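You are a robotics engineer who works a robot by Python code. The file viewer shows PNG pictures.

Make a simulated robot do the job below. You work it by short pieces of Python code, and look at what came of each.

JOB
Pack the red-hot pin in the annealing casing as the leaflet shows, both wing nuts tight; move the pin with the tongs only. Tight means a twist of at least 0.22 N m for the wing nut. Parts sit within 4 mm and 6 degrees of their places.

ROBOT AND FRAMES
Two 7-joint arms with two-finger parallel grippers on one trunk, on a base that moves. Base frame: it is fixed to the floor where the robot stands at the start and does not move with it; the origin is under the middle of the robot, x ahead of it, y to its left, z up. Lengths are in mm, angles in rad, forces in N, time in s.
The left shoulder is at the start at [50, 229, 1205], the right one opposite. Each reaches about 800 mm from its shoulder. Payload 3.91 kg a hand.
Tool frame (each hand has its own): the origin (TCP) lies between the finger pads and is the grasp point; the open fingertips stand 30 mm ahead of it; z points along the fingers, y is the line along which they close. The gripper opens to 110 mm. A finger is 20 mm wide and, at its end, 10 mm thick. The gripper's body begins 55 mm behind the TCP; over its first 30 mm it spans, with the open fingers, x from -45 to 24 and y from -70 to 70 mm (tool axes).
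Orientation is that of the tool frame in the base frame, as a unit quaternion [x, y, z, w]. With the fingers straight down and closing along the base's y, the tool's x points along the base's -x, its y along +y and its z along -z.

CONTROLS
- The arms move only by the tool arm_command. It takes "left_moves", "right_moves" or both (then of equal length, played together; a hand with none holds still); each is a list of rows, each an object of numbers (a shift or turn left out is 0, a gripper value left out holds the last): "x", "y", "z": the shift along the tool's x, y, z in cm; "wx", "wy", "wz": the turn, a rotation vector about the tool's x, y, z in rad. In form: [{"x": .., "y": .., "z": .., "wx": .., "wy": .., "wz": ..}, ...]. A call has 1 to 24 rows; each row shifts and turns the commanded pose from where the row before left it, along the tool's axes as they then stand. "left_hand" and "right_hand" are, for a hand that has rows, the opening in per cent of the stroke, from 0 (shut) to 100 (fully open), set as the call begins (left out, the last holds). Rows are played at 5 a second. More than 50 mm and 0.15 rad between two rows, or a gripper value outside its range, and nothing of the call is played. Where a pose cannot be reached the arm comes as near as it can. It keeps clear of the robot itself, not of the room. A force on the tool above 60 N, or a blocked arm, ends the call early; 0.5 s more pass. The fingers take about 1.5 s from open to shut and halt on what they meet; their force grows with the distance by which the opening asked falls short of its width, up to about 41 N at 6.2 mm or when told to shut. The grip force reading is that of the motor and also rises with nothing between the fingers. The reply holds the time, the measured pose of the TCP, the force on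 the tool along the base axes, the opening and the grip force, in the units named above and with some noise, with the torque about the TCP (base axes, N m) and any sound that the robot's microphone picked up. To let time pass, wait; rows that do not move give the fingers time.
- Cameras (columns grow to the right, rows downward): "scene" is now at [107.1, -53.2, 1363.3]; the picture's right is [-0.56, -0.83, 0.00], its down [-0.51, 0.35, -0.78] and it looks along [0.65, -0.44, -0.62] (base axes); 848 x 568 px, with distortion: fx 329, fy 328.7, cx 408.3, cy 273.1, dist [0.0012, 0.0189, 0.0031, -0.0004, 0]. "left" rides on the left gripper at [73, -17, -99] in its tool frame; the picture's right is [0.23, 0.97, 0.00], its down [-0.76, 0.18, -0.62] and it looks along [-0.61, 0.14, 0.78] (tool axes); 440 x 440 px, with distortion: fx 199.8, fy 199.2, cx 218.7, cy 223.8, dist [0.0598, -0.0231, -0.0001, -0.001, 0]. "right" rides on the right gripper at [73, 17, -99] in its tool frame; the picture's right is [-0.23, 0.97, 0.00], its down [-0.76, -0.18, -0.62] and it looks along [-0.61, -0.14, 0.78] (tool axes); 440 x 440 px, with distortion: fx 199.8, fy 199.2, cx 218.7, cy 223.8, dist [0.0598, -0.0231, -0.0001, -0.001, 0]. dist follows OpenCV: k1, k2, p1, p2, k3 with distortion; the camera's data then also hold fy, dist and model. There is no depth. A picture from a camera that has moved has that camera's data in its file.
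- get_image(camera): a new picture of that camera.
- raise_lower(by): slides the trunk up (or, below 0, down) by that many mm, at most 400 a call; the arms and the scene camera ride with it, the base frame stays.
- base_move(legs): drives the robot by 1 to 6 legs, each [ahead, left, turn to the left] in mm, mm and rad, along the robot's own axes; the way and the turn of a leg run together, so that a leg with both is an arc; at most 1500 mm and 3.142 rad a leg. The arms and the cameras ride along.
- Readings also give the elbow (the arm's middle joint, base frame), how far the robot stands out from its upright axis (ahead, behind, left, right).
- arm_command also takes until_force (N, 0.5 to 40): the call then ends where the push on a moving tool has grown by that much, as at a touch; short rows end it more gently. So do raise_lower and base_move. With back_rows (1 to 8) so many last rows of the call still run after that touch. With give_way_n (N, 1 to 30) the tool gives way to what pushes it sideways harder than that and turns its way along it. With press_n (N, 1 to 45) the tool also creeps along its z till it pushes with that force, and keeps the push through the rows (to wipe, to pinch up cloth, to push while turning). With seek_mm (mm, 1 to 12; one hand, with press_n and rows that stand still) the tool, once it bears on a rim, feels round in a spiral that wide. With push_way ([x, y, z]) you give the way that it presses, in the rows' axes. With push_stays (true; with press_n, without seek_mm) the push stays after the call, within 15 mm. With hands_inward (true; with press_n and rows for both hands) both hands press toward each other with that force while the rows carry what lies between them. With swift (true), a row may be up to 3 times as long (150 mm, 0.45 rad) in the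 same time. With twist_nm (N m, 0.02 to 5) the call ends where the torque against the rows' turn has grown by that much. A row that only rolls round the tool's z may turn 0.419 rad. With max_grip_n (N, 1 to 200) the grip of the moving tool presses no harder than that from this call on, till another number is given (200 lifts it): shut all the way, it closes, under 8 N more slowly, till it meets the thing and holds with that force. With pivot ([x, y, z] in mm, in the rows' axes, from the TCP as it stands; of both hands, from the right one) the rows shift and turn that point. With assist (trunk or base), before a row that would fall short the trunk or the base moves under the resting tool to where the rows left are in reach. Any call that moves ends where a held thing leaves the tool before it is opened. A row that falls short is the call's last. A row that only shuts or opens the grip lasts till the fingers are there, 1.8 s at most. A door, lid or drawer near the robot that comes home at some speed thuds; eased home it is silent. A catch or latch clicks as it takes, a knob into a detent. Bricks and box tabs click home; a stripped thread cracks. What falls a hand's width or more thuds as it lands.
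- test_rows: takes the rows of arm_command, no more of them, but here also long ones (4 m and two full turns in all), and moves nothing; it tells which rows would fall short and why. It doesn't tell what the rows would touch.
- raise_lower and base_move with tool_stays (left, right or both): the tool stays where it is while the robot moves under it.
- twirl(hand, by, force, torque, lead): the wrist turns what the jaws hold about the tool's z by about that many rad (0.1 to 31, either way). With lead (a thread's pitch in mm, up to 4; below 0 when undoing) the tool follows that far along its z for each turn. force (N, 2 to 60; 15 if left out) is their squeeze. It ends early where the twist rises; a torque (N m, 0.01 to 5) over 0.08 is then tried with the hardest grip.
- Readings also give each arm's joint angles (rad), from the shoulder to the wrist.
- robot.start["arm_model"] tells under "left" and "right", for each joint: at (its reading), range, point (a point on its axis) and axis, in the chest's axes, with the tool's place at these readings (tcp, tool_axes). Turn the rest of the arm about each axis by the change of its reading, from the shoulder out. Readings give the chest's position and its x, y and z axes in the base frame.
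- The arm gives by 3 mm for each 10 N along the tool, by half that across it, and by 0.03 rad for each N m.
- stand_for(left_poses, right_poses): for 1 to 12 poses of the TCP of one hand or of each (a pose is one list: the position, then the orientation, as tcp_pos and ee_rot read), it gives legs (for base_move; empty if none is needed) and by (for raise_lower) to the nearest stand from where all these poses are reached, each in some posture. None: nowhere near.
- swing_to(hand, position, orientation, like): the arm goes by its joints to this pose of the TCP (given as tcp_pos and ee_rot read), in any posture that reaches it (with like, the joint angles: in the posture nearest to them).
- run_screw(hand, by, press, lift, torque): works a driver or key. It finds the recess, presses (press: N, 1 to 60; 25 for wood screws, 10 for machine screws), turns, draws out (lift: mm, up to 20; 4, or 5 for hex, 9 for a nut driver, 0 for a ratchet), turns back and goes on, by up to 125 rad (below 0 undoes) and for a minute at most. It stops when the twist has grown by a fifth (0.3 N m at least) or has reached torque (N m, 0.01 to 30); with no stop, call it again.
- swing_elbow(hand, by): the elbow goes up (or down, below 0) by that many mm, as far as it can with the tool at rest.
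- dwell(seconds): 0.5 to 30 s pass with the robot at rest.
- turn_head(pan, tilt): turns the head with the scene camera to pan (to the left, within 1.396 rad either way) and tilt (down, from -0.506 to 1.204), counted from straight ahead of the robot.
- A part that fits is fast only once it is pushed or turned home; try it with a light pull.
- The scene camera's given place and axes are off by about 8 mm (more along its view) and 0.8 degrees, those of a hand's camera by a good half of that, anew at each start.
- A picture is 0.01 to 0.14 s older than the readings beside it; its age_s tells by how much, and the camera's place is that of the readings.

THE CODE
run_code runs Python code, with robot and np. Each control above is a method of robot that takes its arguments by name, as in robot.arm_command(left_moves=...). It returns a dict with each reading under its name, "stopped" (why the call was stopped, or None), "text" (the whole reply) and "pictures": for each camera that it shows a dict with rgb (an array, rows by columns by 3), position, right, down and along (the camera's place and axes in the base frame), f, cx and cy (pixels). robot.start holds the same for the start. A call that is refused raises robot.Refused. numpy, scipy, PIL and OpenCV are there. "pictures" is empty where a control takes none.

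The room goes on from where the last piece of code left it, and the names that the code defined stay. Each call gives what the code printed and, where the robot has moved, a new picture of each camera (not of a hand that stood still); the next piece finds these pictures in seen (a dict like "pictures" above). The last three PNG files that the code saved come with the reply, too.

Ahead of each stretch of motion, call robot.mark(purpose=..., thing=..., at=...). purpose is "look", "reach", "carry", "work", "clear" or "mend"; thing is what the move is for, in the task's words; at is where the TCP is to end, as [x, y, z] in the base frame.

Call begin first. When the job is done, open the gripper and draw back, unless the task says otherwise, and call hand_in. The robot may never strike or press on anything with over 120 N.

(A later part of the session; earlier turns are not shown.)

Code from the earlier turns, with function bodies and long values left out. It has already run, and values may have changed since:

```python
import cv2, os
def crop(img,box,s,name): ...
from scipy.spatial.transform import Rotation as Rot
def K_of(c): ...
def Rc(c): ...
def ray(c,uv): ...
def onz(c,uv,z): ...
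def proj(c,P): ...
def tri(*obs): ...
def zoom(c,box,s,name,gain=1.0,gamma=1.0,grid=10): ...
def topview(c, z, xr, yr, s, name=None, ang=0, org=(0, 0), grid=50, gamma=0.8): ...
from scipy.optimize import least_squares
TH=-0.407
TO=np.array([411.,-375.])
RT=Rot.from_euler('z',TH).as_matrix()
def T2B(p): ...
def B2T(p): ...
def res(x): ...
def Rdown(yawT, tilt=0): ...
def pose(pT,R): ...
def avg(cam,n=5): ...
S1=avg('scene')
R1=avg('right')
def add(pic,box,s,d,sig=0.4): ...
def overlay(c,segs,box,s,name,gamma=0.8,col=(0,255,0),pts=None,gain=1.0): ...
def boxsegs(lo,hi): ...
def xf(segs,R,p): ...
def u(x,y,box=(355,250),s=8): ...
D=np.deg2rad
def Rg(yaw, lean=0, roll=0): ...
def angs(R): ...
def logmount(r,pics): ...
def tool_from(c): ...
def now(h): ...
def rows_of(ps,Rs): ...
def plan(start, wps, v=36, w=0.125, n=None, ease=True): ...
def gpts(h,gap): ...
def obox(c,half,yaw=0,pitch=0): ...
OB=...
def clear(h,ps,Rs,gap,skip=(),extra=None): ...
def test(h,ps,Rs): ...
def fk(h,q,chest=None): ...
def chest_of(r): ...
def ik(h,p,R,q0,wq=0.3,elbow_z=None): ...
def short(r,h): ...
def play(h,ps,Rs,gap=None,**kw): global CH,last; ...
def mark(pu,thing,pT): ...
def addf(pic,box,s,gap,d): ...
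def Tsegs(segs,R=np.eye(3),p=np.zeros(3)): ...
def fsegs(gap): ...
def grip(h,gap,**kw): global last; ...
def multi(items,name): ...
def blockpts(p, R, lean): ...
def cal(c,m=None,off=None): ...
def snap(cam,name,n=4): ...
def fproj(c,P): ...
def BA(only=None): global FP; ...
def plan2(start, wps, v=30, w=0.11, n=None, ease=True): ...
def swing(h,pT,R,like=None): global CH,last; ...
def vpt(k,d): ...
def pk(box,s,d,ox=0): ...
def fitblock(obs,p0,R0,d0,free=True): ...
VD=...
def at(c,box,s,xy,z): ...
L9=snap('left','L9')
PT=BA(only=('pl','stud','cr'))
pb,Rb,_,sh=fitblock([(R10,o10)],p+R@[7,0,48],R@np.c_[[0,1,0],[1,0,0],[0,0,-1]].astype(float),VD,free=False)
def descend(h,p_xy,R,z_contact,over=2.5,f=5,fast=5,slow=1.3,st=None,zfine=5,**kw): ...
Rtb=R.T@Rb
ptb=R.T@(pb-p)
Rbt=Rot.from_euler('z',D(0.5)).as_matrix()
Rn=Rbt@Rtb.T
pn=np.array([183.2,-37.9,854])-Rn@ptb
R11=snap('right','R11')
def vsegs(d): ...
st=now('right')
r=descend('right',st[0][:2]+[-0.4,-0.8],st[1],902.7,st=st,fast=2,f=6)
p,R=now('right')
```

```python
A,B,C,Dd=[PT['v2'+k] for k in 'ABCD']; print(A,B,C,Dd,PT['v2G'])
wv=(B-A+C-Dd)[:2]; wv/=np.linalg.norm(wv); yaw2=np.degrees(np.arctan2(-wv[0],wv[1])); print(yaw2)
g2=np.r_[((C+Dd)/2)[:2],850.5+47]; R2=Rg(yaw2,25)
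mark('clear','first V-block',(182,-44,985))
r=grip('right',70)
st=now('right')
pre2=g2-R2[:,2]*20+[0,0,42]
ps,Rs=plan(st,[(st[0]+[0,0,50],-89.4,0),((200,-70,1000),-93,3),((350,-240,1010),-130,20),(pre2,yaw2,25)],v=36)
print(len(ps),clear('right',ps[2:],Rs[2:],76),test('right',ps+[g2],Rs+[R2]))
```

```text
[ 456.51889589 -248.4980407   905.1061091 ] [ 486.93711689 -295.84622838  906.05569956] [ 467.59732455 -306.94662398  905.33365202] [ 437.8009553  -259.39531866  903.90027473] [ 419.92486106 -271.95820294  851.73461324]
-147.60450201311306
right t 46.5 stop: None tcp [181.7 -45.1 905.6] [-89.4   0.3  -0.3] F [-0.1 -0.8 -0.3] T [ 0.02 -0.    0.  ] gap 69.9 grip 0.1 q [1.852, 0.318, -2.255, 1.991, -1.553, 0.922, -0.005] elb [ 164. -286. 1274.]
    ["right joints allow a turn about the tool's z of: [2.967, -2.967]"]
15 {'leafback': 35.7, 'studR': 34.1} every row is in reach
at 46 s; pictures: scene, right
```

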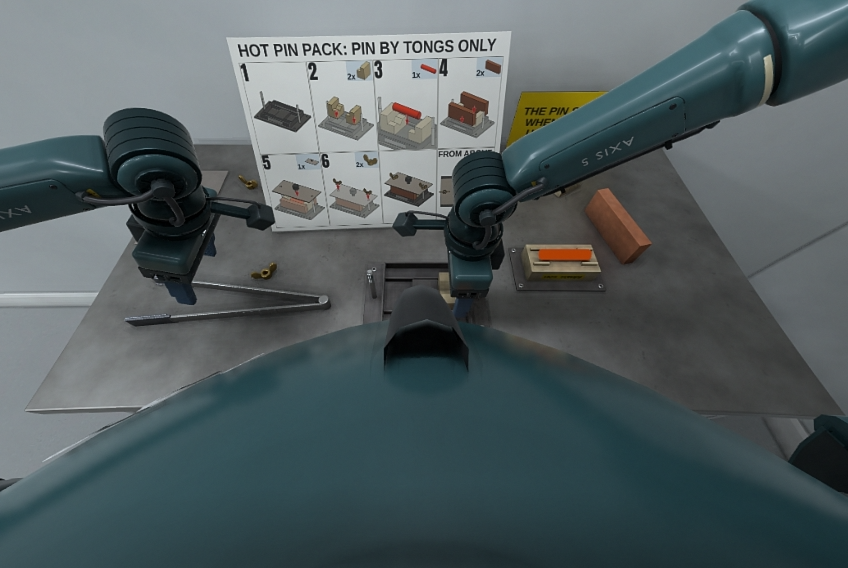

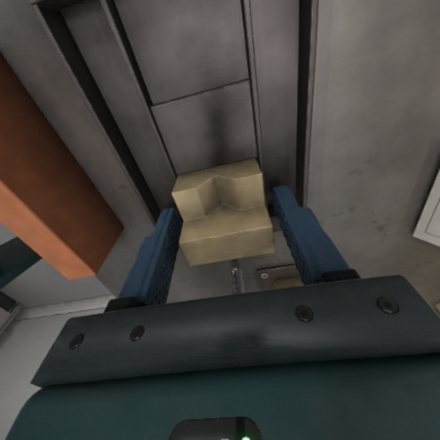

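```python
R12=snap('right','R12')
mark('reach','second V-block',g2)
r=play('right',ps,Rs,gap=76)
R13=snap('right','R13'); S13=snap('scene','S13'); p,R=tool_from(R13); print(p,angs(R))
overlay(cal(R13),[],(130,110,320,270),6,'a.png',pts=[T2B(PT['v2'+k]) for k in 'ABCDEF'],gamma=0.7)
```

```text
right t 49.6 stop: None tcp [ 445.1 -288.   960. ] [-147.6   24.8   -0.1] F [-0.   0.1 -0.1] T [ 0.    0.02 -0.01] gap 75.9 grip 0.0 q [1.707, 0.78, -2.068, 1.189, -1.194, 0.82, -0.288] elb [ 103. -409. 1224.]
    ["right joints allow a turn about the tool's z of: [3.491, -2.618]"]
[ 445.57199265 -288.14435637  958.73118278] [-147.53603361   24.79559497    0.06891511]
at 50 s; pictures: scene, right, a.png
```

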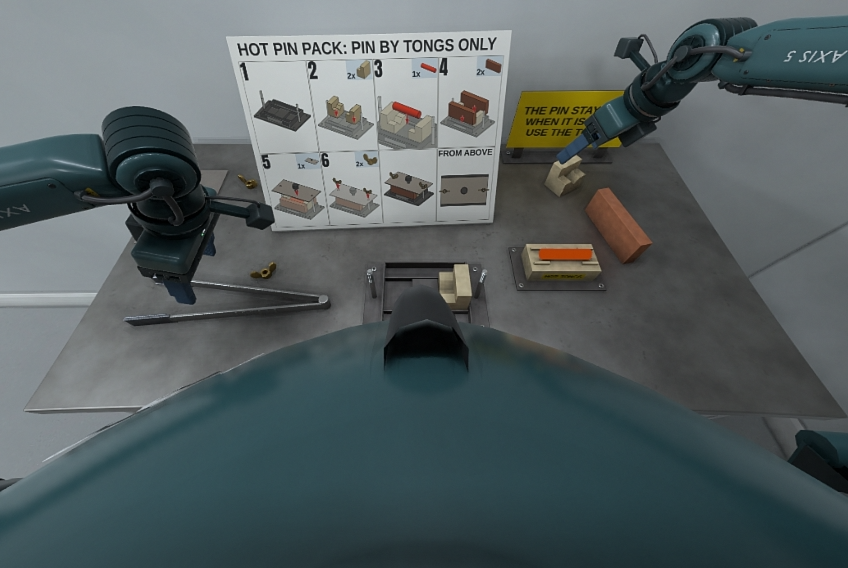

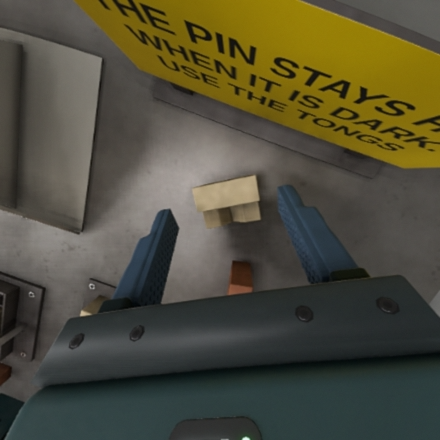

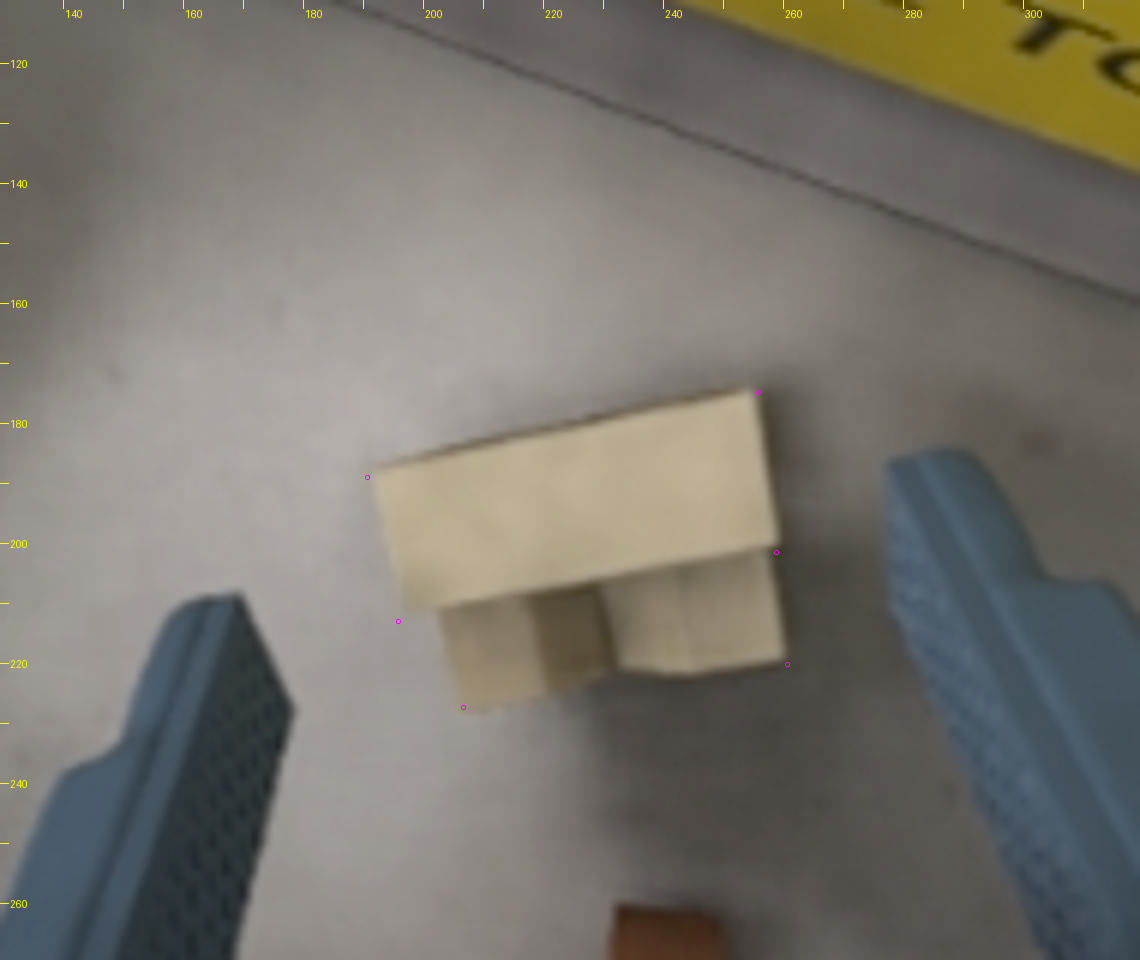

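```python
add('R13',(130,110),6,dict(v2A=(373,470),v2B=(757,386),v2C=(779,544),v2D=(407,613),v2E=(461,714),v2F=(787,658)))
addf('R13',(130,110),6,75.9,{(1,-1):(241,593),(-1,-1):(296,711),(1,1):(886,462)})
PT=BA(only=('v2',))
print('sign BL',B2T(tri((cal(S1),(505,148)),(cal(R13),(139,70)))[0]),'BR',B2T(tri((cal(S1),(618,148)),(cal(R13),(402,169)))[0]))
o,d=ray(cal(S1),(521,91)); o=B2T(o); d=RT.T@d; print([ (o+d*(x-o[0])/d[0]).round() for x in (530,545,560)])
A,B,C,Dd=[PT['v2'+k] for k in 'ABCD']
wv=(B-A+C-Dd)[:2]; wv/=np.linalg.norm(wv); yaw2=np.degrees(np.arctan2(-wv[0],wv[1]))
g2=np.r_[((C+Dd)/2)[:2],850.5+47]; R2=Rg(yaw2,25); print(g2,yaw2)
G=gpts('right',76)@R2.T+g2; print(G[:,0].max())
```

```text
scene [-0.0064 -0.0106 -0.0057 -1.959  -1.1712 -2.5574]
left [-0.0022  0.0028 -0.0012 -0.3338  1.9893  0.3744]
right [ 0.0042  0.0036  0.0009 -4.7174 -9.9682 -0.1915]
{'S0': [-0.1, 0.0, -0.3], 'R0': [0.2, 0.3, -0.1], 'S1': [0.2, 0.1, 0.2], 'R1': [-0.1, -0.1, -0.0], 'L1': [-0.2, 0.1, 0.1], 'L2': [0.3, 0.2, -0.0], 'L3': [-0.4, -0.2, -0.2], 'L4': [-0.1, -0.1, 0.2], 'S4': [0.0, -0.0, 0.0], 'R4': [-0.0, -0.0, 0.0], 'L5': [0.3, -0.3, -0.1], 'R10': [0.1, 0.0, 0.1], 'R13': [-0.1, -0.1, 0.1]}
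rms 0.52 finger [ 9.36 29.72  0.88]
[]
v2A [ 457.5 -248.7  903.9] [0.6 0.6 1.4]
v2B [ 487.5 -295.6  905.2] [0.6 0.6 1.6]
v2C [ 468.6 -307.1  904.1] [0.6 0.6 1.5]
v2D [ 439.  -259.9  902.4] [0.6 0.6 1.4]
v2E [ 420.7 -271.8  881.6] [0.6 0.6 1.4]
v2F [ 450.  -319.1  882. ] [0.6 0.7 1.6]
v2G [ 420.3 -272.   851. ] [1.4 1.2 2. ]
sign BL [ 531.97147617 -171.54047988  883.46432717] BR [ 533.48513499 -410.88670861  882.91208081]
[array([ 530., -170., 1007.]), array([ 545., -175.,  999.]), array([ 560., -180.,  991.])]
[ 453.8165302  -283.50266806  897.5       ] -147.64486509443284
511.9747161402215
at 50 s; pictures: none, as the robot has not moved
```

```python
ps,Rs=plan(now('right'),[(g2+[-2,-1,22],yaw2,25),(g2,yaw2,25)],v=18)
r=play('right',ps,Rs)
r=grip('right',0,max_grip_n=200)
R14=snap('right','R14'); st=tool_from(R14); print(st[0],angs(st[1])); ln=angs(st[1])[1]
OB['V1']=obox((182.5,-38,884),(28,22,28)); OB['sign']=obox((537,-291,930),(5,120,77))
tg2=np.array([182.4,49.3,856+48+30])
ps,Rs=plan(st,[(st[0]+[-6,-4,45],yaw2,ln),((340,-205,985),-128,ln),((235,-95,1000),-102,ln),((184,25,990),-90,ln),(tg2+[0,0,18],-89.5,ln),(tg2,-89.5,ln)],v=28)
print(len(ps),clear('right',ps[2:],Rs[2:],56,extra=blockpts(0,0,ln)),test('right',ps,Rs))
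zoom(R14,(150,150,310,290),7,'a.png',gamma=0.7)
```

```text
right t 51.2 stop: None tcp [ 453.6 -282.4  897.9] [-147.5   25.1   -0.4] F [1.  0.5 0.3] T [-0.01 -0.    0.01] gap 75.9 grip 0.2 q [1.559, 0.696, -2.07, 1.058, -1.152, 0.707, -0.361] elb [ 119. -390. 1192.]
    ["right joints allow a turn about the tool's z of: [3.491, -2.618]"]
right t 52.6 stop: None tcp [ 453.6 -282.7  897.7] [-147.5   25.1   -0.4] F [0.2 0.1 0.1] T [ 0.01  0.04 -0.01] gap 55.9 grip 40.9 q [1.559, 0.698, -2.068, 1.058, -1.152, 0.709, -0.363] elb [ 119. -390. 1192.]
    ["right joints allow a turn about the tool's z of: [3.491, -2.618]"]
[ 455.94540106 -282.74336857  897.71940044] [-147.47138827   25.30853977   -0.26229649]
22 {'leafback': 21.8, 'studL': 27.6, 'studR': 14.2, 'rim': 10.5, 'pin': 39.6, 'brick2': 32.0, 'table': 33.0, 'V1': 31.8} every row is in reach
at 53 s; pictures: scene, right, a.png
```

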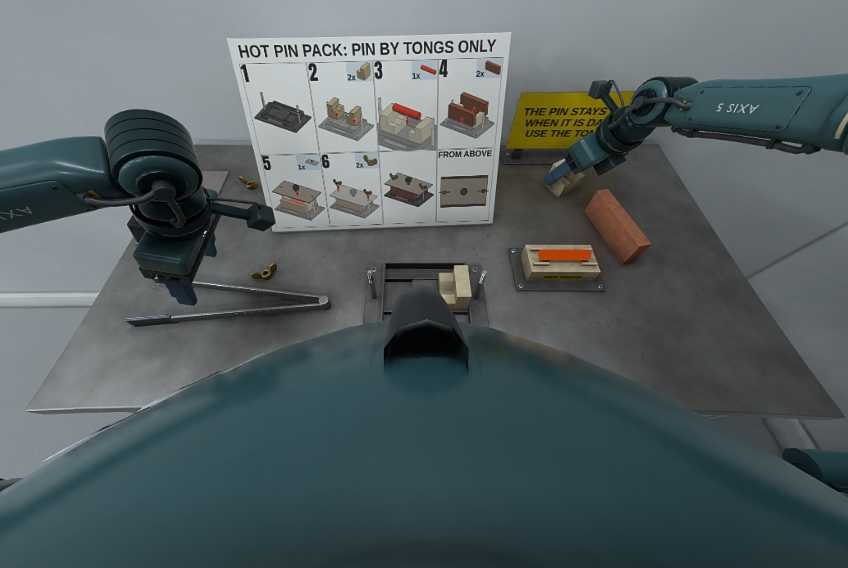

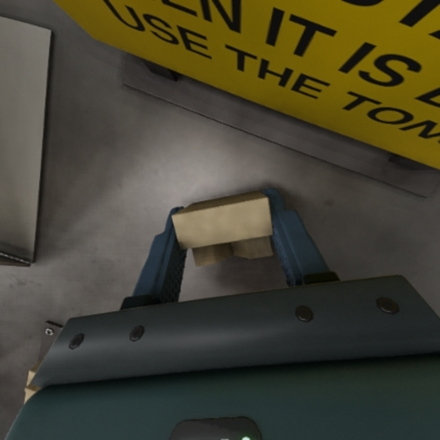

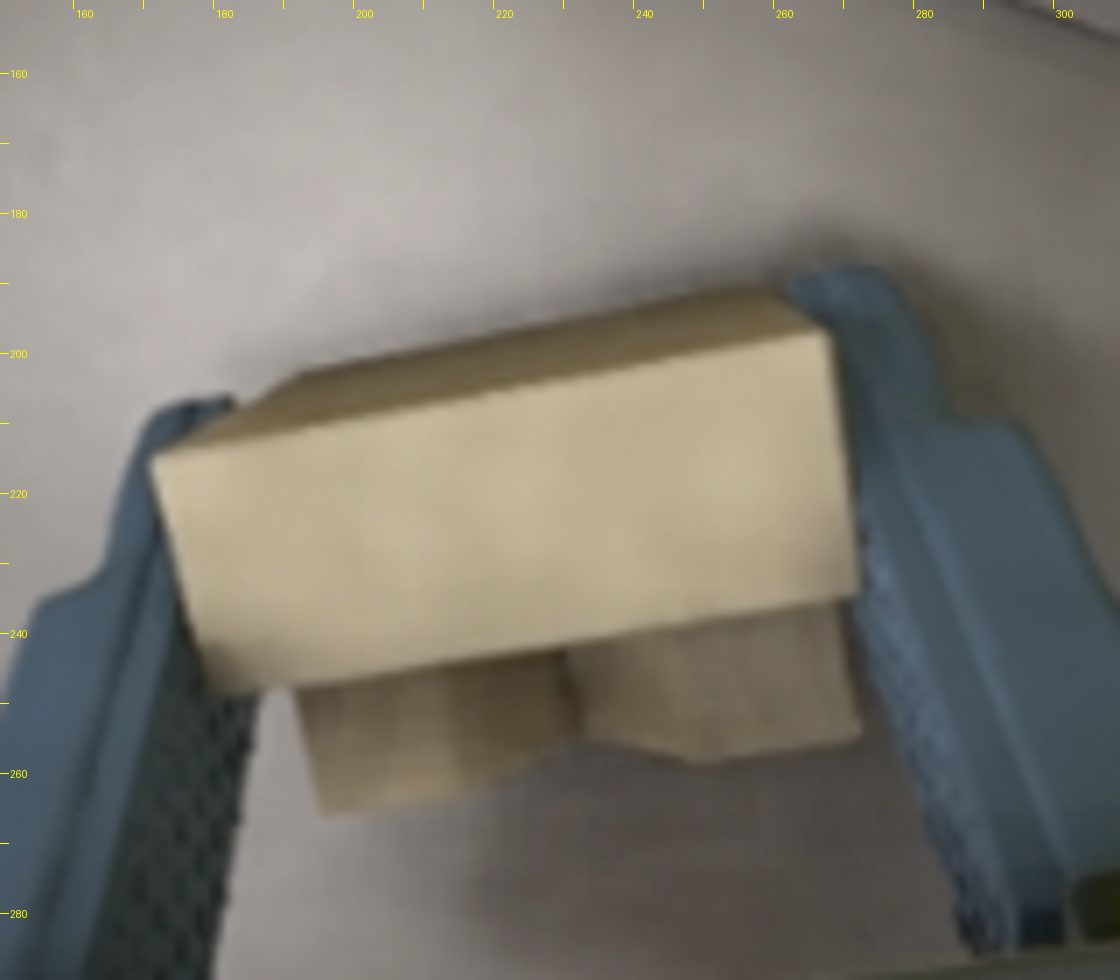

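```python
ps,Rs=plan(st,[(st[0]+[-6,-4,45],yaw2,ln),((335,-200,990),-128,ln),((235,-95,1008),-102,ln),((184,25,995),-90,ln),(tg2+[0,0,18],-89.5,ln),(tg2,-89.5,ln)],v=27)
print(len(ps),clear('right',ps[2:],Rs[2:],56,extra=blockpts(0,0,ln)))
mark('carry',"second V-block to the casing's left pocket",tg2-[0,0,30])
r=play('right',ps,Rs)
R15=snap('right','R15'); S15=snap('scene','S15'); p,R=tool_from(R15); print(p,angs(R))
zoom(R15,(130,100,330,290),6,'a.png',gamma=0.6)
```

```text
23 {'leafback': 23.4, 'studL': 27.6, 'studR': 21.5, 'rim': 10.5, 'brick2': 32.7, 'table': 33.0, 'V1': 36.4}
right t 57.4 stop: None tcp [179.   49.  932.9] [-89.9  25.2   0.1] F [ 0.1  0.3 -2. ] T [ 0.03 -0.01 -0.02] gap 55.9 grip 40.8 q [1.747, 0.356, -2.105, 1.974, -1.602, 0.635, 0.012] elb [ 164. -296. 1250.]
    ["right joints allow a turn about the tool's z of: [2.967, -2.967]"]
[179.81024883  49.21048585 933.5477621 ] [-89.82290568  25.29607128   0.15397247]
at 57 s; pictures: scene, right, a.png
```

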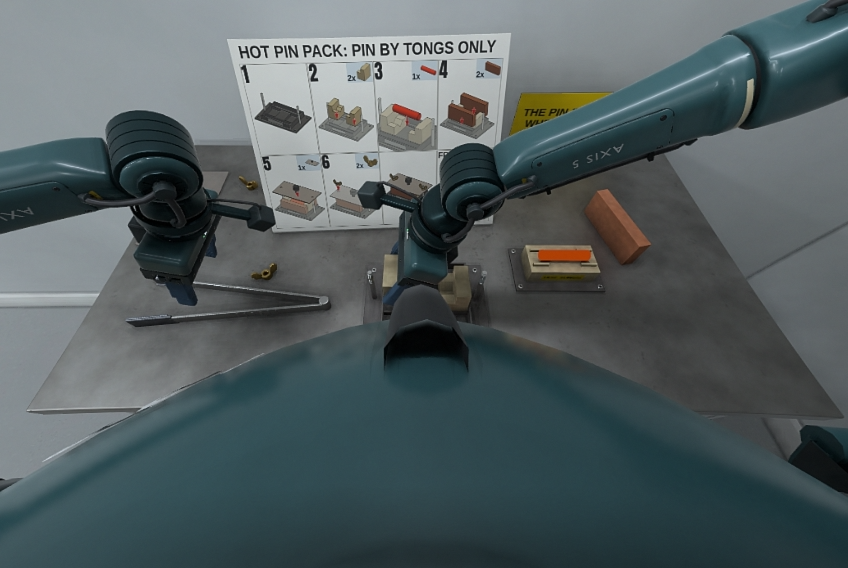

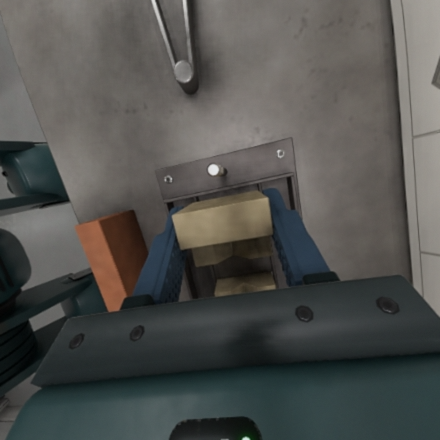

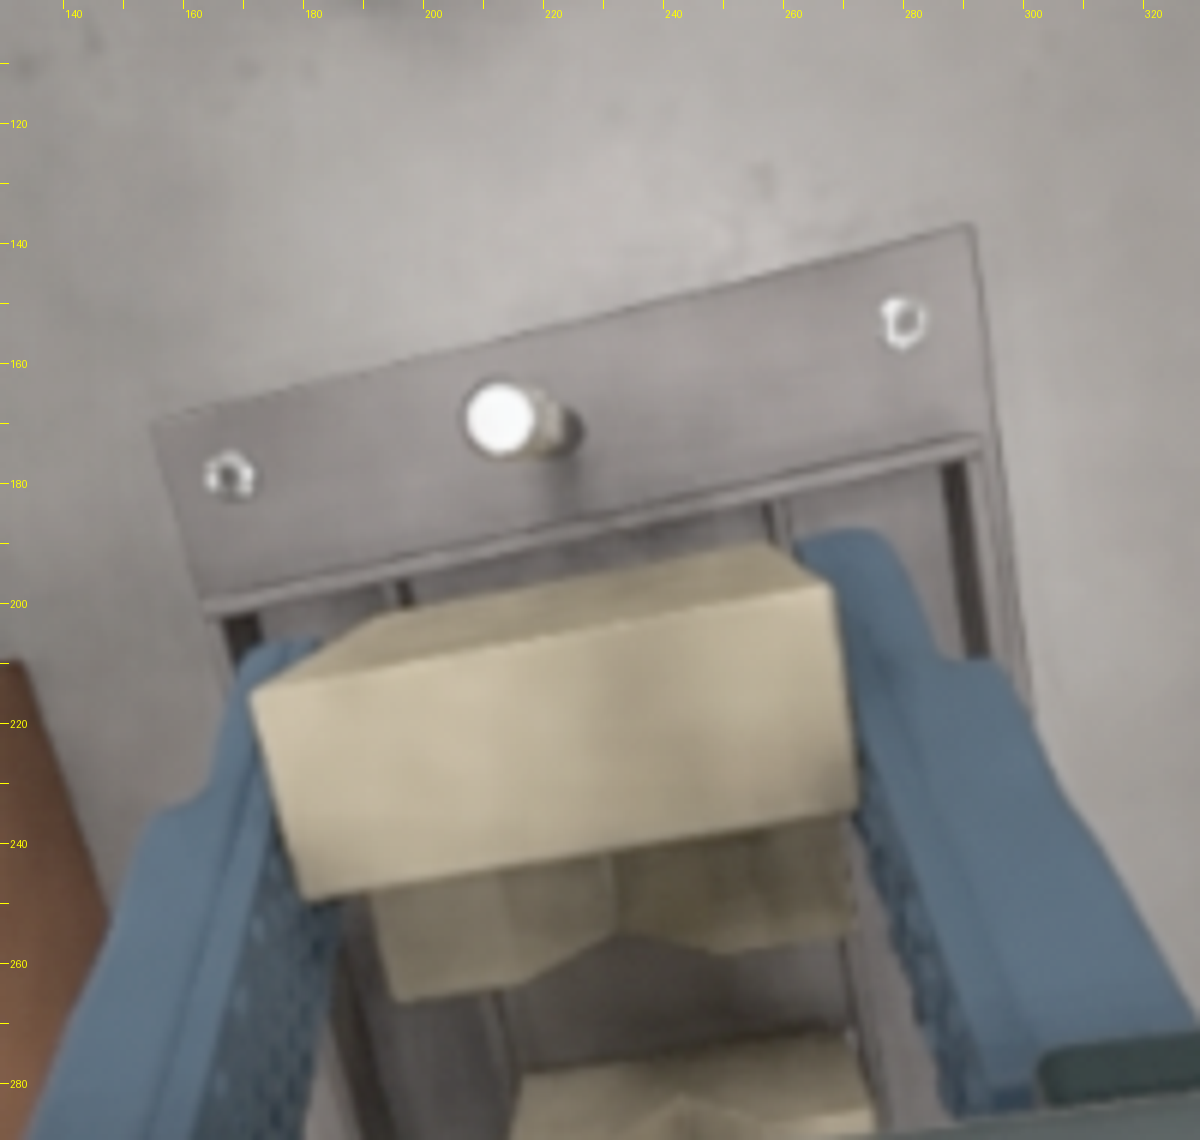

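```python
add('R15',(130,100),6,dict(studL=(501,419),cFL=(230,476),cBL=(904,321)),sig=0.3)
PT=BA(only=('pl','stud','cF','cB'))
o15=pk((130,100),6,{(1,-1,'t'):(251,691),(-1,-1,'t'):(831,582),(-1,0,'t'):(858,808),(1,0,'t'):(303,902),(1,1,'s'):(395,1002),(-1,1,'s'):(854,935),(1,-1,'b'):(383,616),(-1,-1,'b'):(767,542),(0,1,'v'):(618,930)})
p,R=tool_from(R15)
pb,Rb,_,sh=fitblock([(R15,o15)],p-[0,0,47],np.diag([-1.,-1,1]),VD,free=False)
print(pb,Rb.round(3),pb-p,p)
topview(cal(R15),873.5,(110,255),(40,120),7,'a.png',ang=TH,org=TO,grid=10,gamma=0.55)
```

```text
scene [-0.006  -0.0107 -0.0055 -1.9207 -0.9937 -2.8866]
left [-0.0028  0.0031 -0.0009 -0.3585  2.0359 -0.1346]
right [ 0.0038  0.0037  0.001  -4.7132 -9.941  -0.4856]
{'S0': [-0.1, 0.0, -0.3], 'R0': [0.1, 0.3, -0.1], 'S1': [0.2, 0.1, 0.2], 'R1': [-0.1, -0.1, -0.0], 'L1': [-0.2, 0.1, 0.2], 'L2': [0.2, 0.2, -0.0], 'L3': [-0.4, -0.1, -0.2], 'L4': [-0.2, -0.1, 0.3], 'S4': [0.0, -0.0, 0.0], 'R4': [-0.1, -0.0, 0.0], 'L5': [0.1, -0.2, -0.1], 'R10': [-0.1, -0.0, 0.1], 'R13': [-0.1, -0.0, 0.1], 'R15': [1.0, -0.2, -0.2]}
rms 0.52 finger [ 9.37 29.62  0.96]
[]
cBL [235.1  94.1 858.4] [0.7 0.4 1.6]
cBR [237.  -81.6 857.3] [0.8 0.7 1.3]
studL [181.8  89.3 933.6] [0.4 0.4 1. ]
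studR [183.6 -77.7 933. ] [0.5 0.6 1. ]
cFL [127.6  93.5 856.9] [0.5 0.5 1.1]
cFR [128.3 -82.7 856.9] [0.8 0.8 1.6]
plFL [154.5  26.7 865. ] [0.5 0.4 1.3]
plBL [210.   27.5 866.3] [0.4 0.4 1.4]
plFR [154.5 -16.  865.3] [0.6 0.5 1.4]
plBR [210.9 -15.2 865.5] [0.5 0.6 1.4]
rms 1.21 dims [55.  42.9 55.4 33.2 19.9 21. ] shifts [-0.  0. -0.]
[180.82310057  47.01366772 887.30257242] [[-1.    -0.009  0.003]
 [ 0.009 -1.     0.006]
 [ 0.003  0.006  1.   ]] [  1.01285174  -2.19681812 -46.24518969] [179.81024883  49.21048585 933.5477621 ]
at 57 s; pictures: a.png
```

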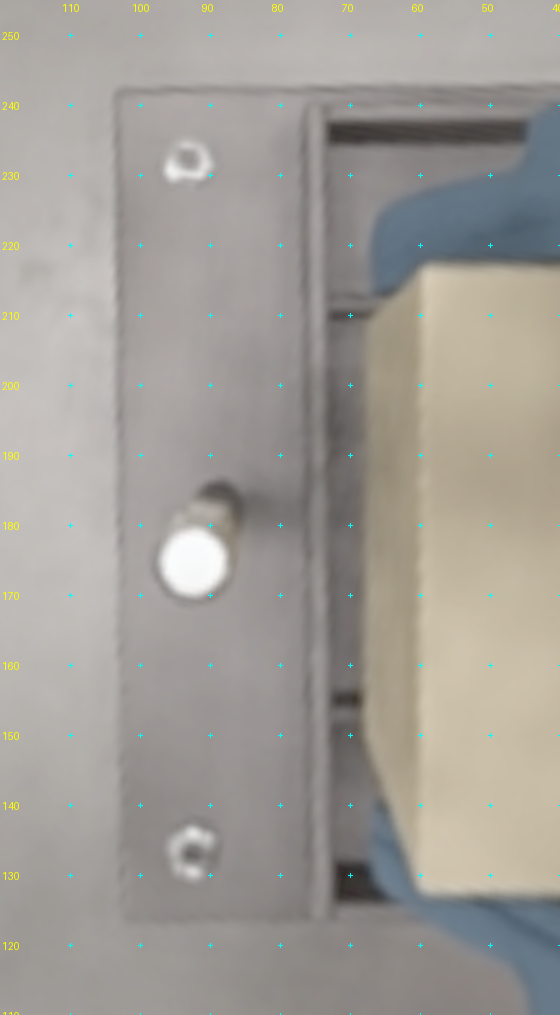

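```python
Rtb=R.T@Rb
Rn=Rot.from_euler('z',D(180.5)).as_matrix()@Rtb.T
pn=p+np.array([182.0,49.8,856.3])-pb; print(pn,angs(Rn))
r=descend('right',pn,Rn,pn[2],fast=4,f=6,zfine=4)
print(now('right')[0])
```

```text
[180.98714826  51.99681812 902.54518969] [-88.83126087  25.6135615   -0.02054375]
right t 60.4 stop: stopped in row 12 (right hand): the force on the tool changed by as much as was asked; the commanded pose now lies on the row's line, as far along as the tool got tcp [183.5  53.  905.2] [-89.   25.5   0.1] F [-1.4 -0.5  0.2] T [-0.08 -0.01 -0.07] gap 55.9 grip 40.5 q [1.7, 0.323, -2.143, 1.923, -1.634, 0.585, -0.009] elb [ 165. -286. 1231.]
    ["right joints allow a turn about the tool's z of: [3.142, -2.967]", "stopped in row 12 (right hand): the force on the tool changed by as much as was asked; the commanded pose now lies on the row's line, as far along as the tool got"]
[182.52943463  52.83849459 903.61551885]
at 60 s; pictures: scene, right
```

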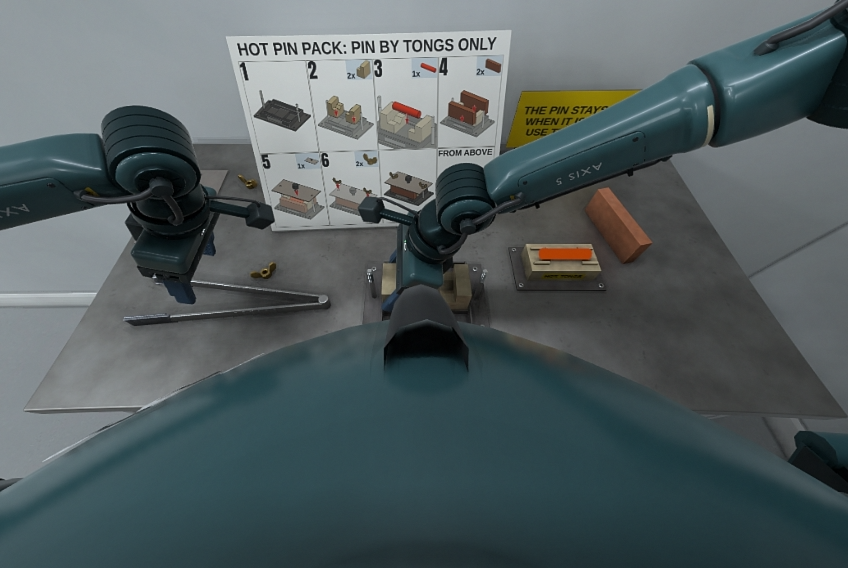

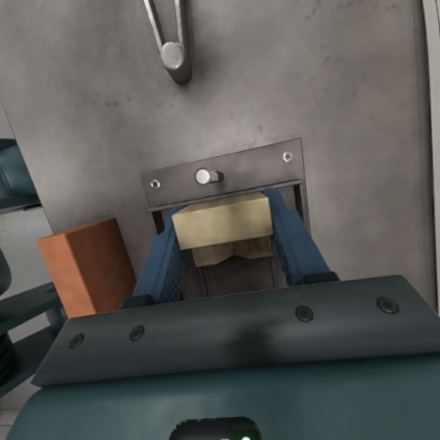

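```python
mark('clear','second V-block',(323,-340,1000))
r=grip('right',70)
R16=snap('right','R16')
st=tool_from(R16)
b2=[PT[k] for k in('b2NL','b2NR','b2FaL','b2FaR')]; cb2=np.mean(b2,0); v=(b2[2]+b2[3]-b2[0]-b2[1]); yb2=np.degrees(np.arctan2(v[1],v[0]))-180; print(cb2,yb2)
OB['V2']=obox((182,50,884),(28,22,28))
ps,Rs=plan(st,[(st[0]+[0,-8,50],-89,24),((205,-40,1015),-100,18),((280,-230,1025),-140,8),((cb2[0],cb2[1],1005),yb2,0)],v=38)
print(len(ps),clear('right',ps[2:],Rs[2:],70))
r=play('right',ps,Rs)
R17=snap('right','R17'); S17=snap('scene','S17')
zoom(S17,(355,240,500,335),8,'a.png',gamma=0.7)
```

```text
right t 60.9 stop: None tcp [183.9  53.1 905.3] [-89.   25.6  -0. ] F [ 0.5 -0.2 -0.2] T [-0.01 -0.    0.  ] gap 69.8 grip 0.1 q [1.702, 0.323, -2.143, 1.923, -1.634, 0.585, -0.007] elb [ 168. -289. 1230.]
    ["right joints allow a turn about the tool's z of: [3.142, -2.967]"]
[ 322.83046431 -339.66428222  903.62097172] -166.31508664739385
17 {'V2': 29.5}
right t 64.5 stop: None tcp [ 322.4 -339.9 1005.2] [-166.     0.    -0.1] F [-0.1  0.6  0.1] T [-0.    0.01  0.  ] gap 69.8 grip 0.0 q [1.963, 0.956, -2.185, 1.504, -1.323, 1.306, 0.206] elb [  52. -447. 1272.]
    ["right joints allow a turn about the tool's z of: [2.793, -3.142]"]
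at 65 s; pictures: scene, right, a.png
```

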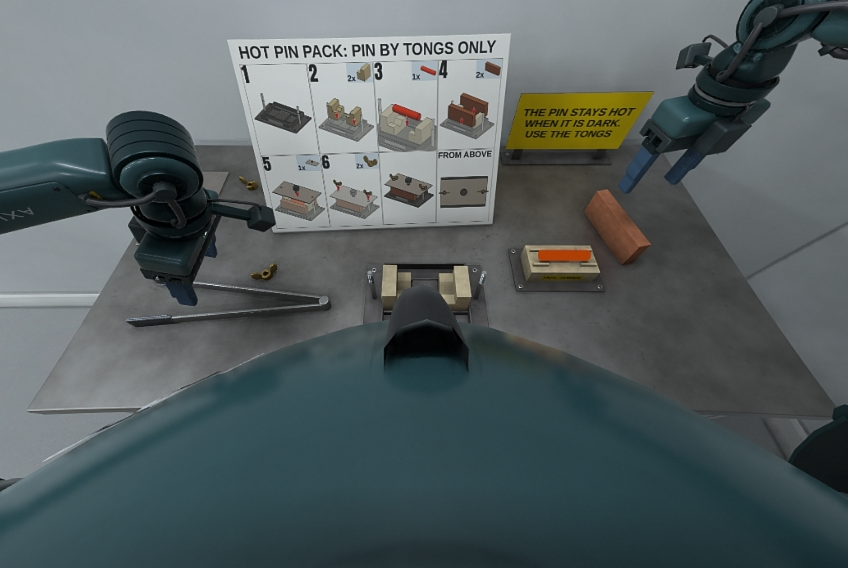

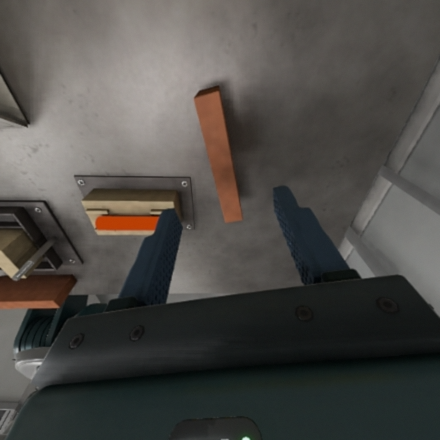

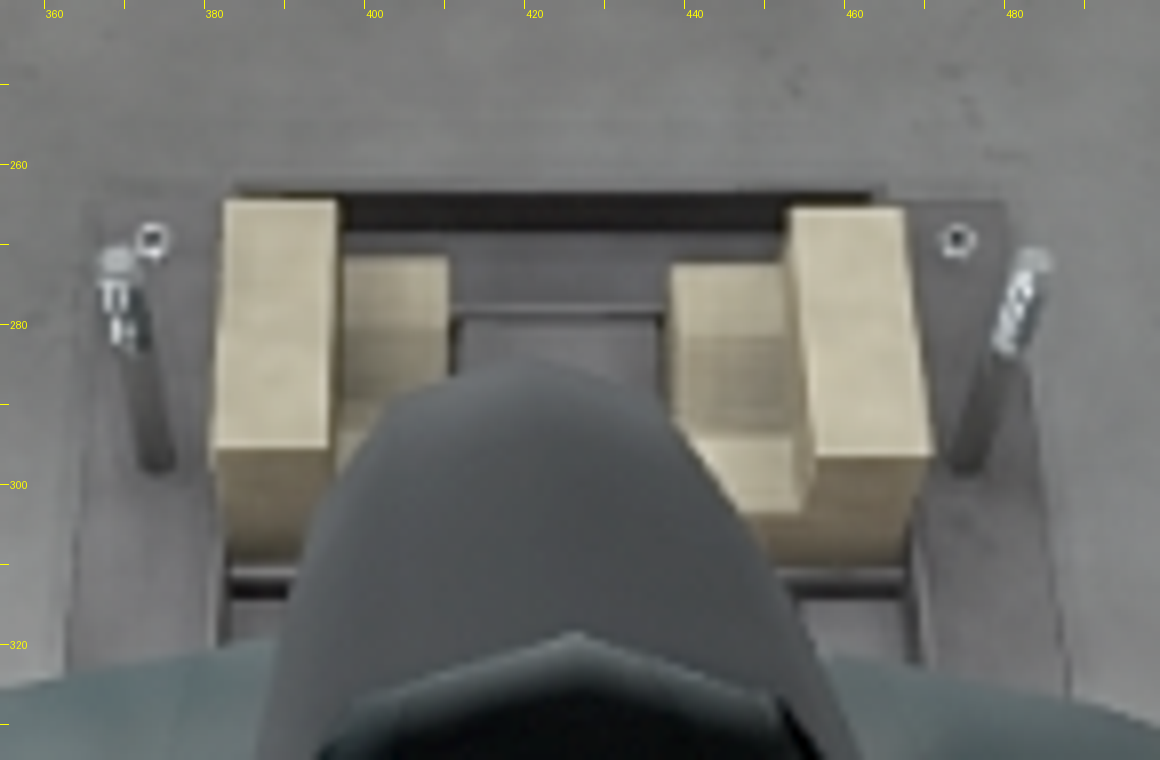

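```python
from scipy.spatial import ConvexHull
from scipy.ndimage import map_coordinates, gaussian_filter
def cylpts(c,ax,r,L,n=48):
    ax=ax/np.linalg.norm(ax); u=np.cross(ax,[0,0,1.]) if abs(ax[2])<.9 else np.cross(ax,[1.,0,0]); u/=np.linalg.norm(u); v=np.cross(ax,u)
    a=np.linspace(0,2*np.pi,n,endpoint=False)[:,None]; ring=r*(np.cos(a)*u+np.sin(a)*v)
    return np.concatenate([c+ring+ax*L*f for f in(-.5,.5)])
def T2Bn(P): return np.array(P)@RT.T+np.array([TO[0],TO[1],0])
def redcontour(c,box,excl=None,thr=0.5):
    im=c['rgb'][box[1]:box[3],box[0]:box[2]].astype(np.float32); s=6
    red=cv2.resize(im[...,0]-im[...,2],None,fx=s,fy=s,interpolation=cv2.INTER_CUBIC)
    hi=np.percentile(red,99); lo=np.median(red[red<hi*.4]); m=(red>lo+(hi-lo)*thr).astype(np.uint8)
    cs,_=cv2.findContours(m,cv2.RETR_EXTERNAL,cv2.CHAIN_APPROX_NONE); k=max(cs,key=cv2.contourArea)[::4,0]
    uv=(k+0.5)/s-0.5+np.array(box[:2])
    return uv if excl is None else uv[~excl(uv)]
def hulld(uvm,uv):
    h=ConvexHull(uvm); return (uv@h.equations[:,:2].T+h.equations[:,2]).max(1)
def fitpin(obs,x0,fix=None):
    def res(x):
        ax=np.array([-np.sin(x[3]),np.cos(x[3]),x[4]]); P=T2Bn(cylpts(x[:3],ax,x[5],x[6]))
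        o=[hulld(fproj(cal(c),P),uv)/np.sqrt(len(uv)/30) for c,uv in obs]
        if fix is not None: o.append((x-x0)*fix)
        return np.concatenate(o)
    s=least_squares(res,x0,loss='soft_l1',f_scale=.3,x_scale=[1,1,1,.02,.02,1,1]); print('rms',np.sqrt((s.fun**2).mean()).round(2)); return s.x
obs=[(S1,redcontour(S1,(530,243,598,266))),(S17,redcontour(S17,(530,243,598,266))),(R1,redcontour(R1,(288,138,356,172))),(R17,redcontour(R17,(88,208,165,236),lambda u:u[:,0]>150))]
PIN=fitpin(obs,np.array([245,-222,895,0,0,9,82.])); print(PIN.round(3),[PT[k].round(1) for k in('ctFL','ctFR','ctBL','ctBR')])
zoom(L9,(130,0,320,235),5,'a.png',gamma=0.8)
topview(cal(L9),872.5,(115,245),(250,480),5.5,'b.png',ang=TH,org=TO,grid=10,gamma=0.8)
zoom(R17,(70,165,200,245),9,'c.png',gamma=0.7)
```

```text
rms 0.09
[ 244.533 -223.924  893.688    0.007    0.001    8.649   78.046] [array([ 216.5, -167.9,  884.6]), array([ 217.5, -280.1,  884.8]), array([ 271.8, -167.4,  884.8]), array([ 272.8, -279.8,  884.4])]
at 65 s; pictures: a.png, b.png, c.png
```

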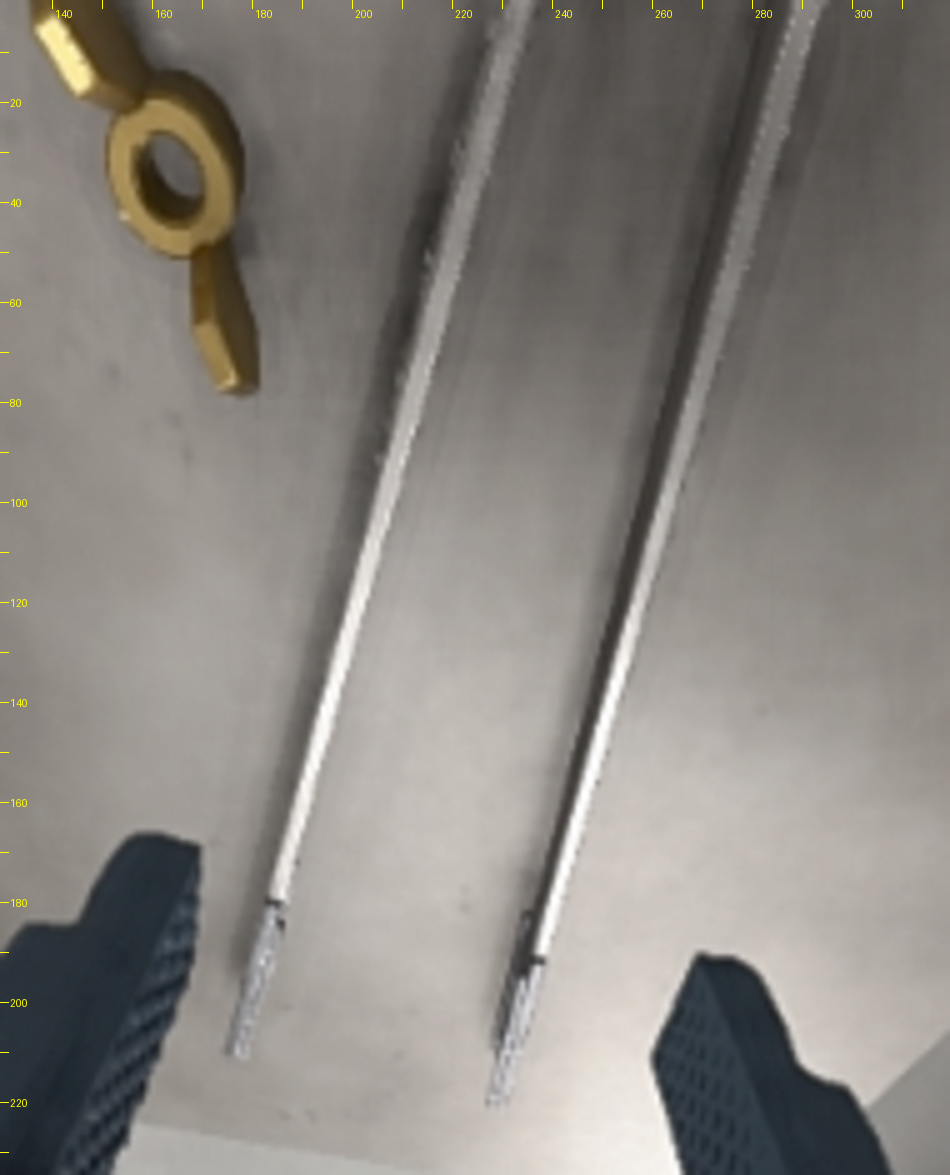

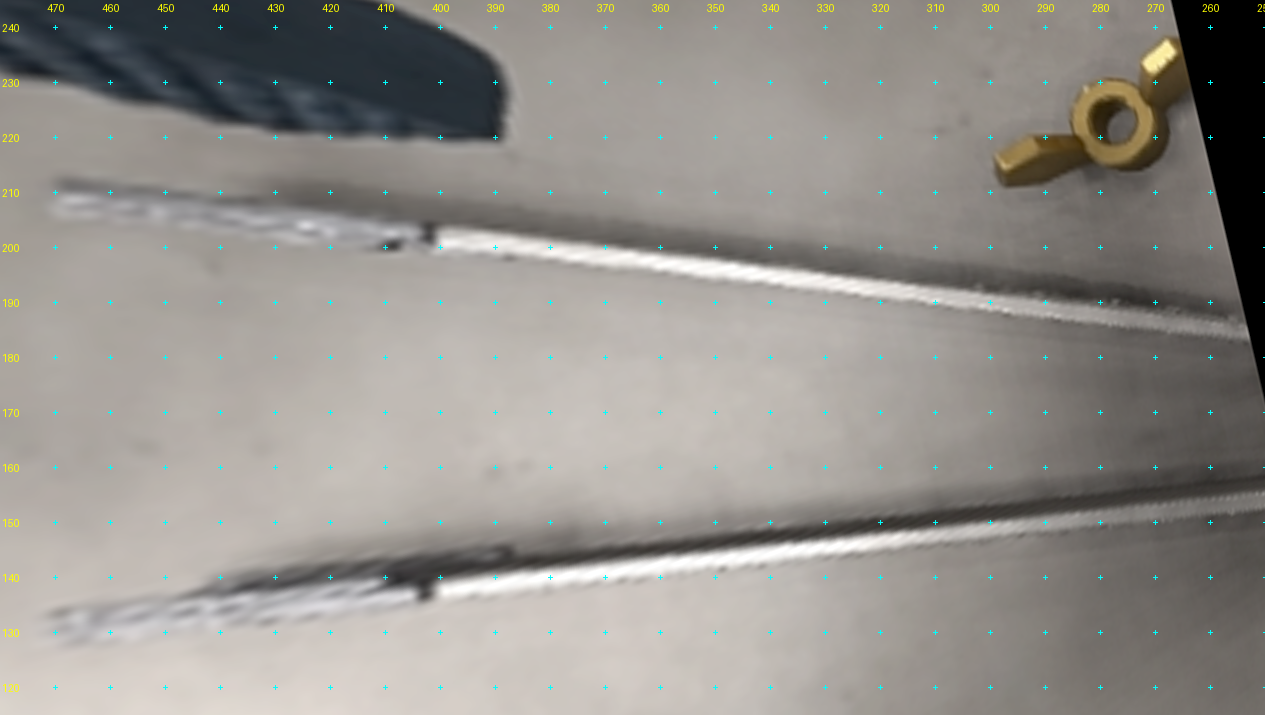

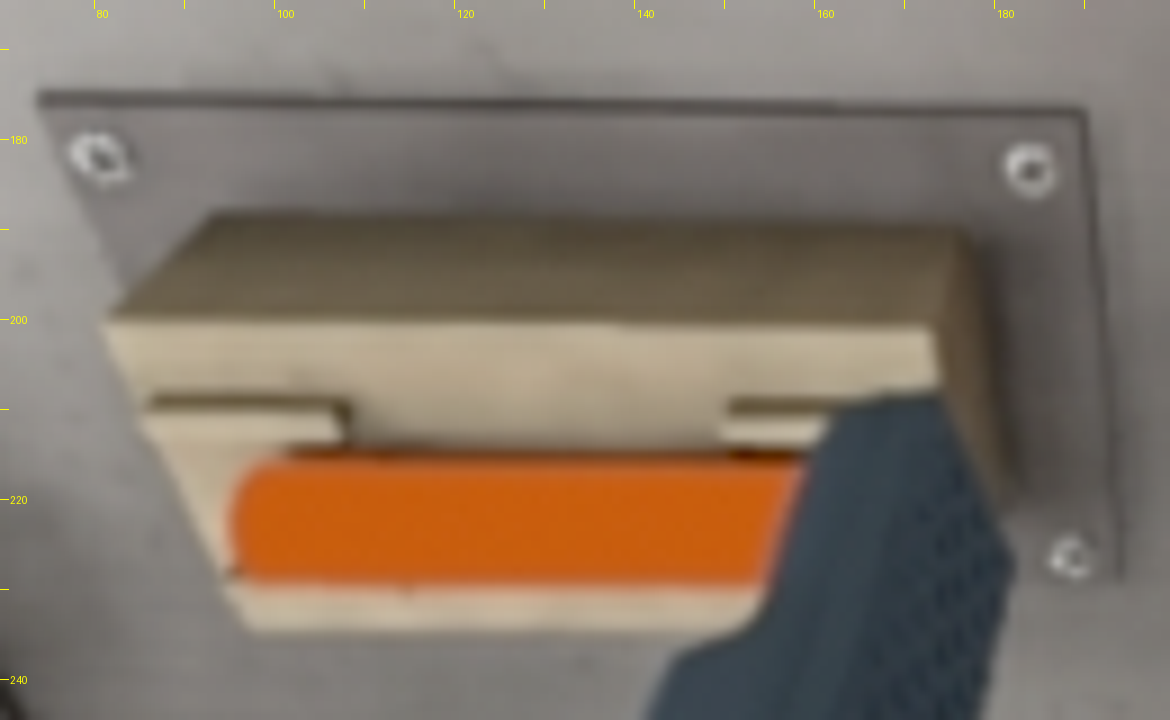

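```python
L18=snap('left','L18'); st=tool_from(L18); print(st[0],tool_from(L9)[0],proj(cal(L18),T2B(PT['nut1'])))
add('L9',(130,0),5,dict(nut1=(171,179)))
AL=33; RTg=Rg(89.9,-AL)
gt=np.array([169.2,305-27*np.sin(D(AL)),883.1])
ps,Rs=plan(tool_from(L9),[(gt+[0,-6,32],89.9,-AL),(gt+[0,0,8],89.9,-AL)],v=20)
ps+=[gt+[0,0,5],gt+[0,0,2.5],gt]; Rs+=[RTg]*3
OB['nut1']=obox((225,281,861),(23,7,11),-55)
print(len(ps),clear('left',ps,Rs,56),test('left',ps,Rs))
```

```text
[169.00561648 322.8705162  966.26749044] [170.57657348 322.82452913 966.84414151] [[161.08411242  33.01392667]]
10 {'table': 0.5, 'nut1': -0.6} every row is in reach
at 65 s; pictures: scene
```

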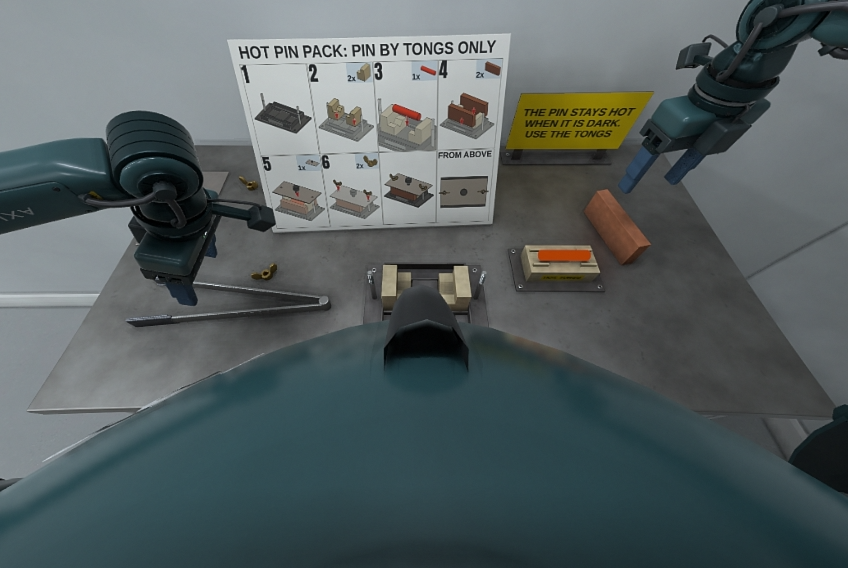

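```python
gt=np.array([169.2,309-27*np.sin(D(AL)),883.1])
ps,Rs=plan(tool_from(L9),[(gt+[0,-4,36],89.9,-AL),(gt+[0,0,8],89.9,-AL)],v=18)
ps+=[gt+[0,0,5],gt+[0,0,2.5],gt]; Rs+=[RTg]*3
mark('reach','tongs',gt)
r=play('left',ps[:-3],Rs[:-3],gap=56)
r=play('left',ps[-4:],Rs[-4:],until_force=4)
L19=snap('left','L19'); print(tool_from(L19)[0])
if not r['stopped']:
    mark('work','tongs (squeeze)',gt)
    r=grip('left',28)
    L20=snap('left','L20')
    multi([(cal(L19),(130,120,310,280),4),(cal(L20),(130,120,310,280),4)],'a.png')
```

```text
left t 66.2 stop: None tcp [168.4 294.4 889.9] [ 89.8 -33.    0.1] F [ 0.1 -0.7 -0.5] T [ 0.01 -0.01 -0.03] gap 56.0 grip 0.1 q [1.356, 0.801, -1.888, 2.08, -2.066, 1.808, -0.204] elb [  94.  463. 1152.]
    ["left joints allow a turn about the tool's z of: [2.967, -3.316]"]
left t 67.2 stop: None tcp [167.9 294.3 882.3] [ 89.7 -32.9   0. ] F [ 1.1 -0.2  0.4] T [-0.03  0.01 -0.04] gap 56.0 grip 0.0 q [1.342, 0.796, -1.895, 2.068, -2.082, 1.794, -0.204] elb [  93.  463. 1150.]
    ["left joints allow a turn about the tool's z of: [2.967, -3.316]"]
[168.18178835 295.0798812  882.22352176]
left t 68.0 stop: None tcp [167.9 294.3 882. ] [ 89.7 -32.9   0. ] F [-0.1  0.4  0.4] T [ 0.    0.02 -0.03] gap 28.4 grip 2.7 q [1.34, 0.796, -1.895, 2.068, -2.082, 1.794, -0.202] elb [  93.  463. 1150.]
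    ["left joints allow a turn about the tool's z of: [2.967, -3.316]"]
at 68 s; pictures: scene, left, a.png
```

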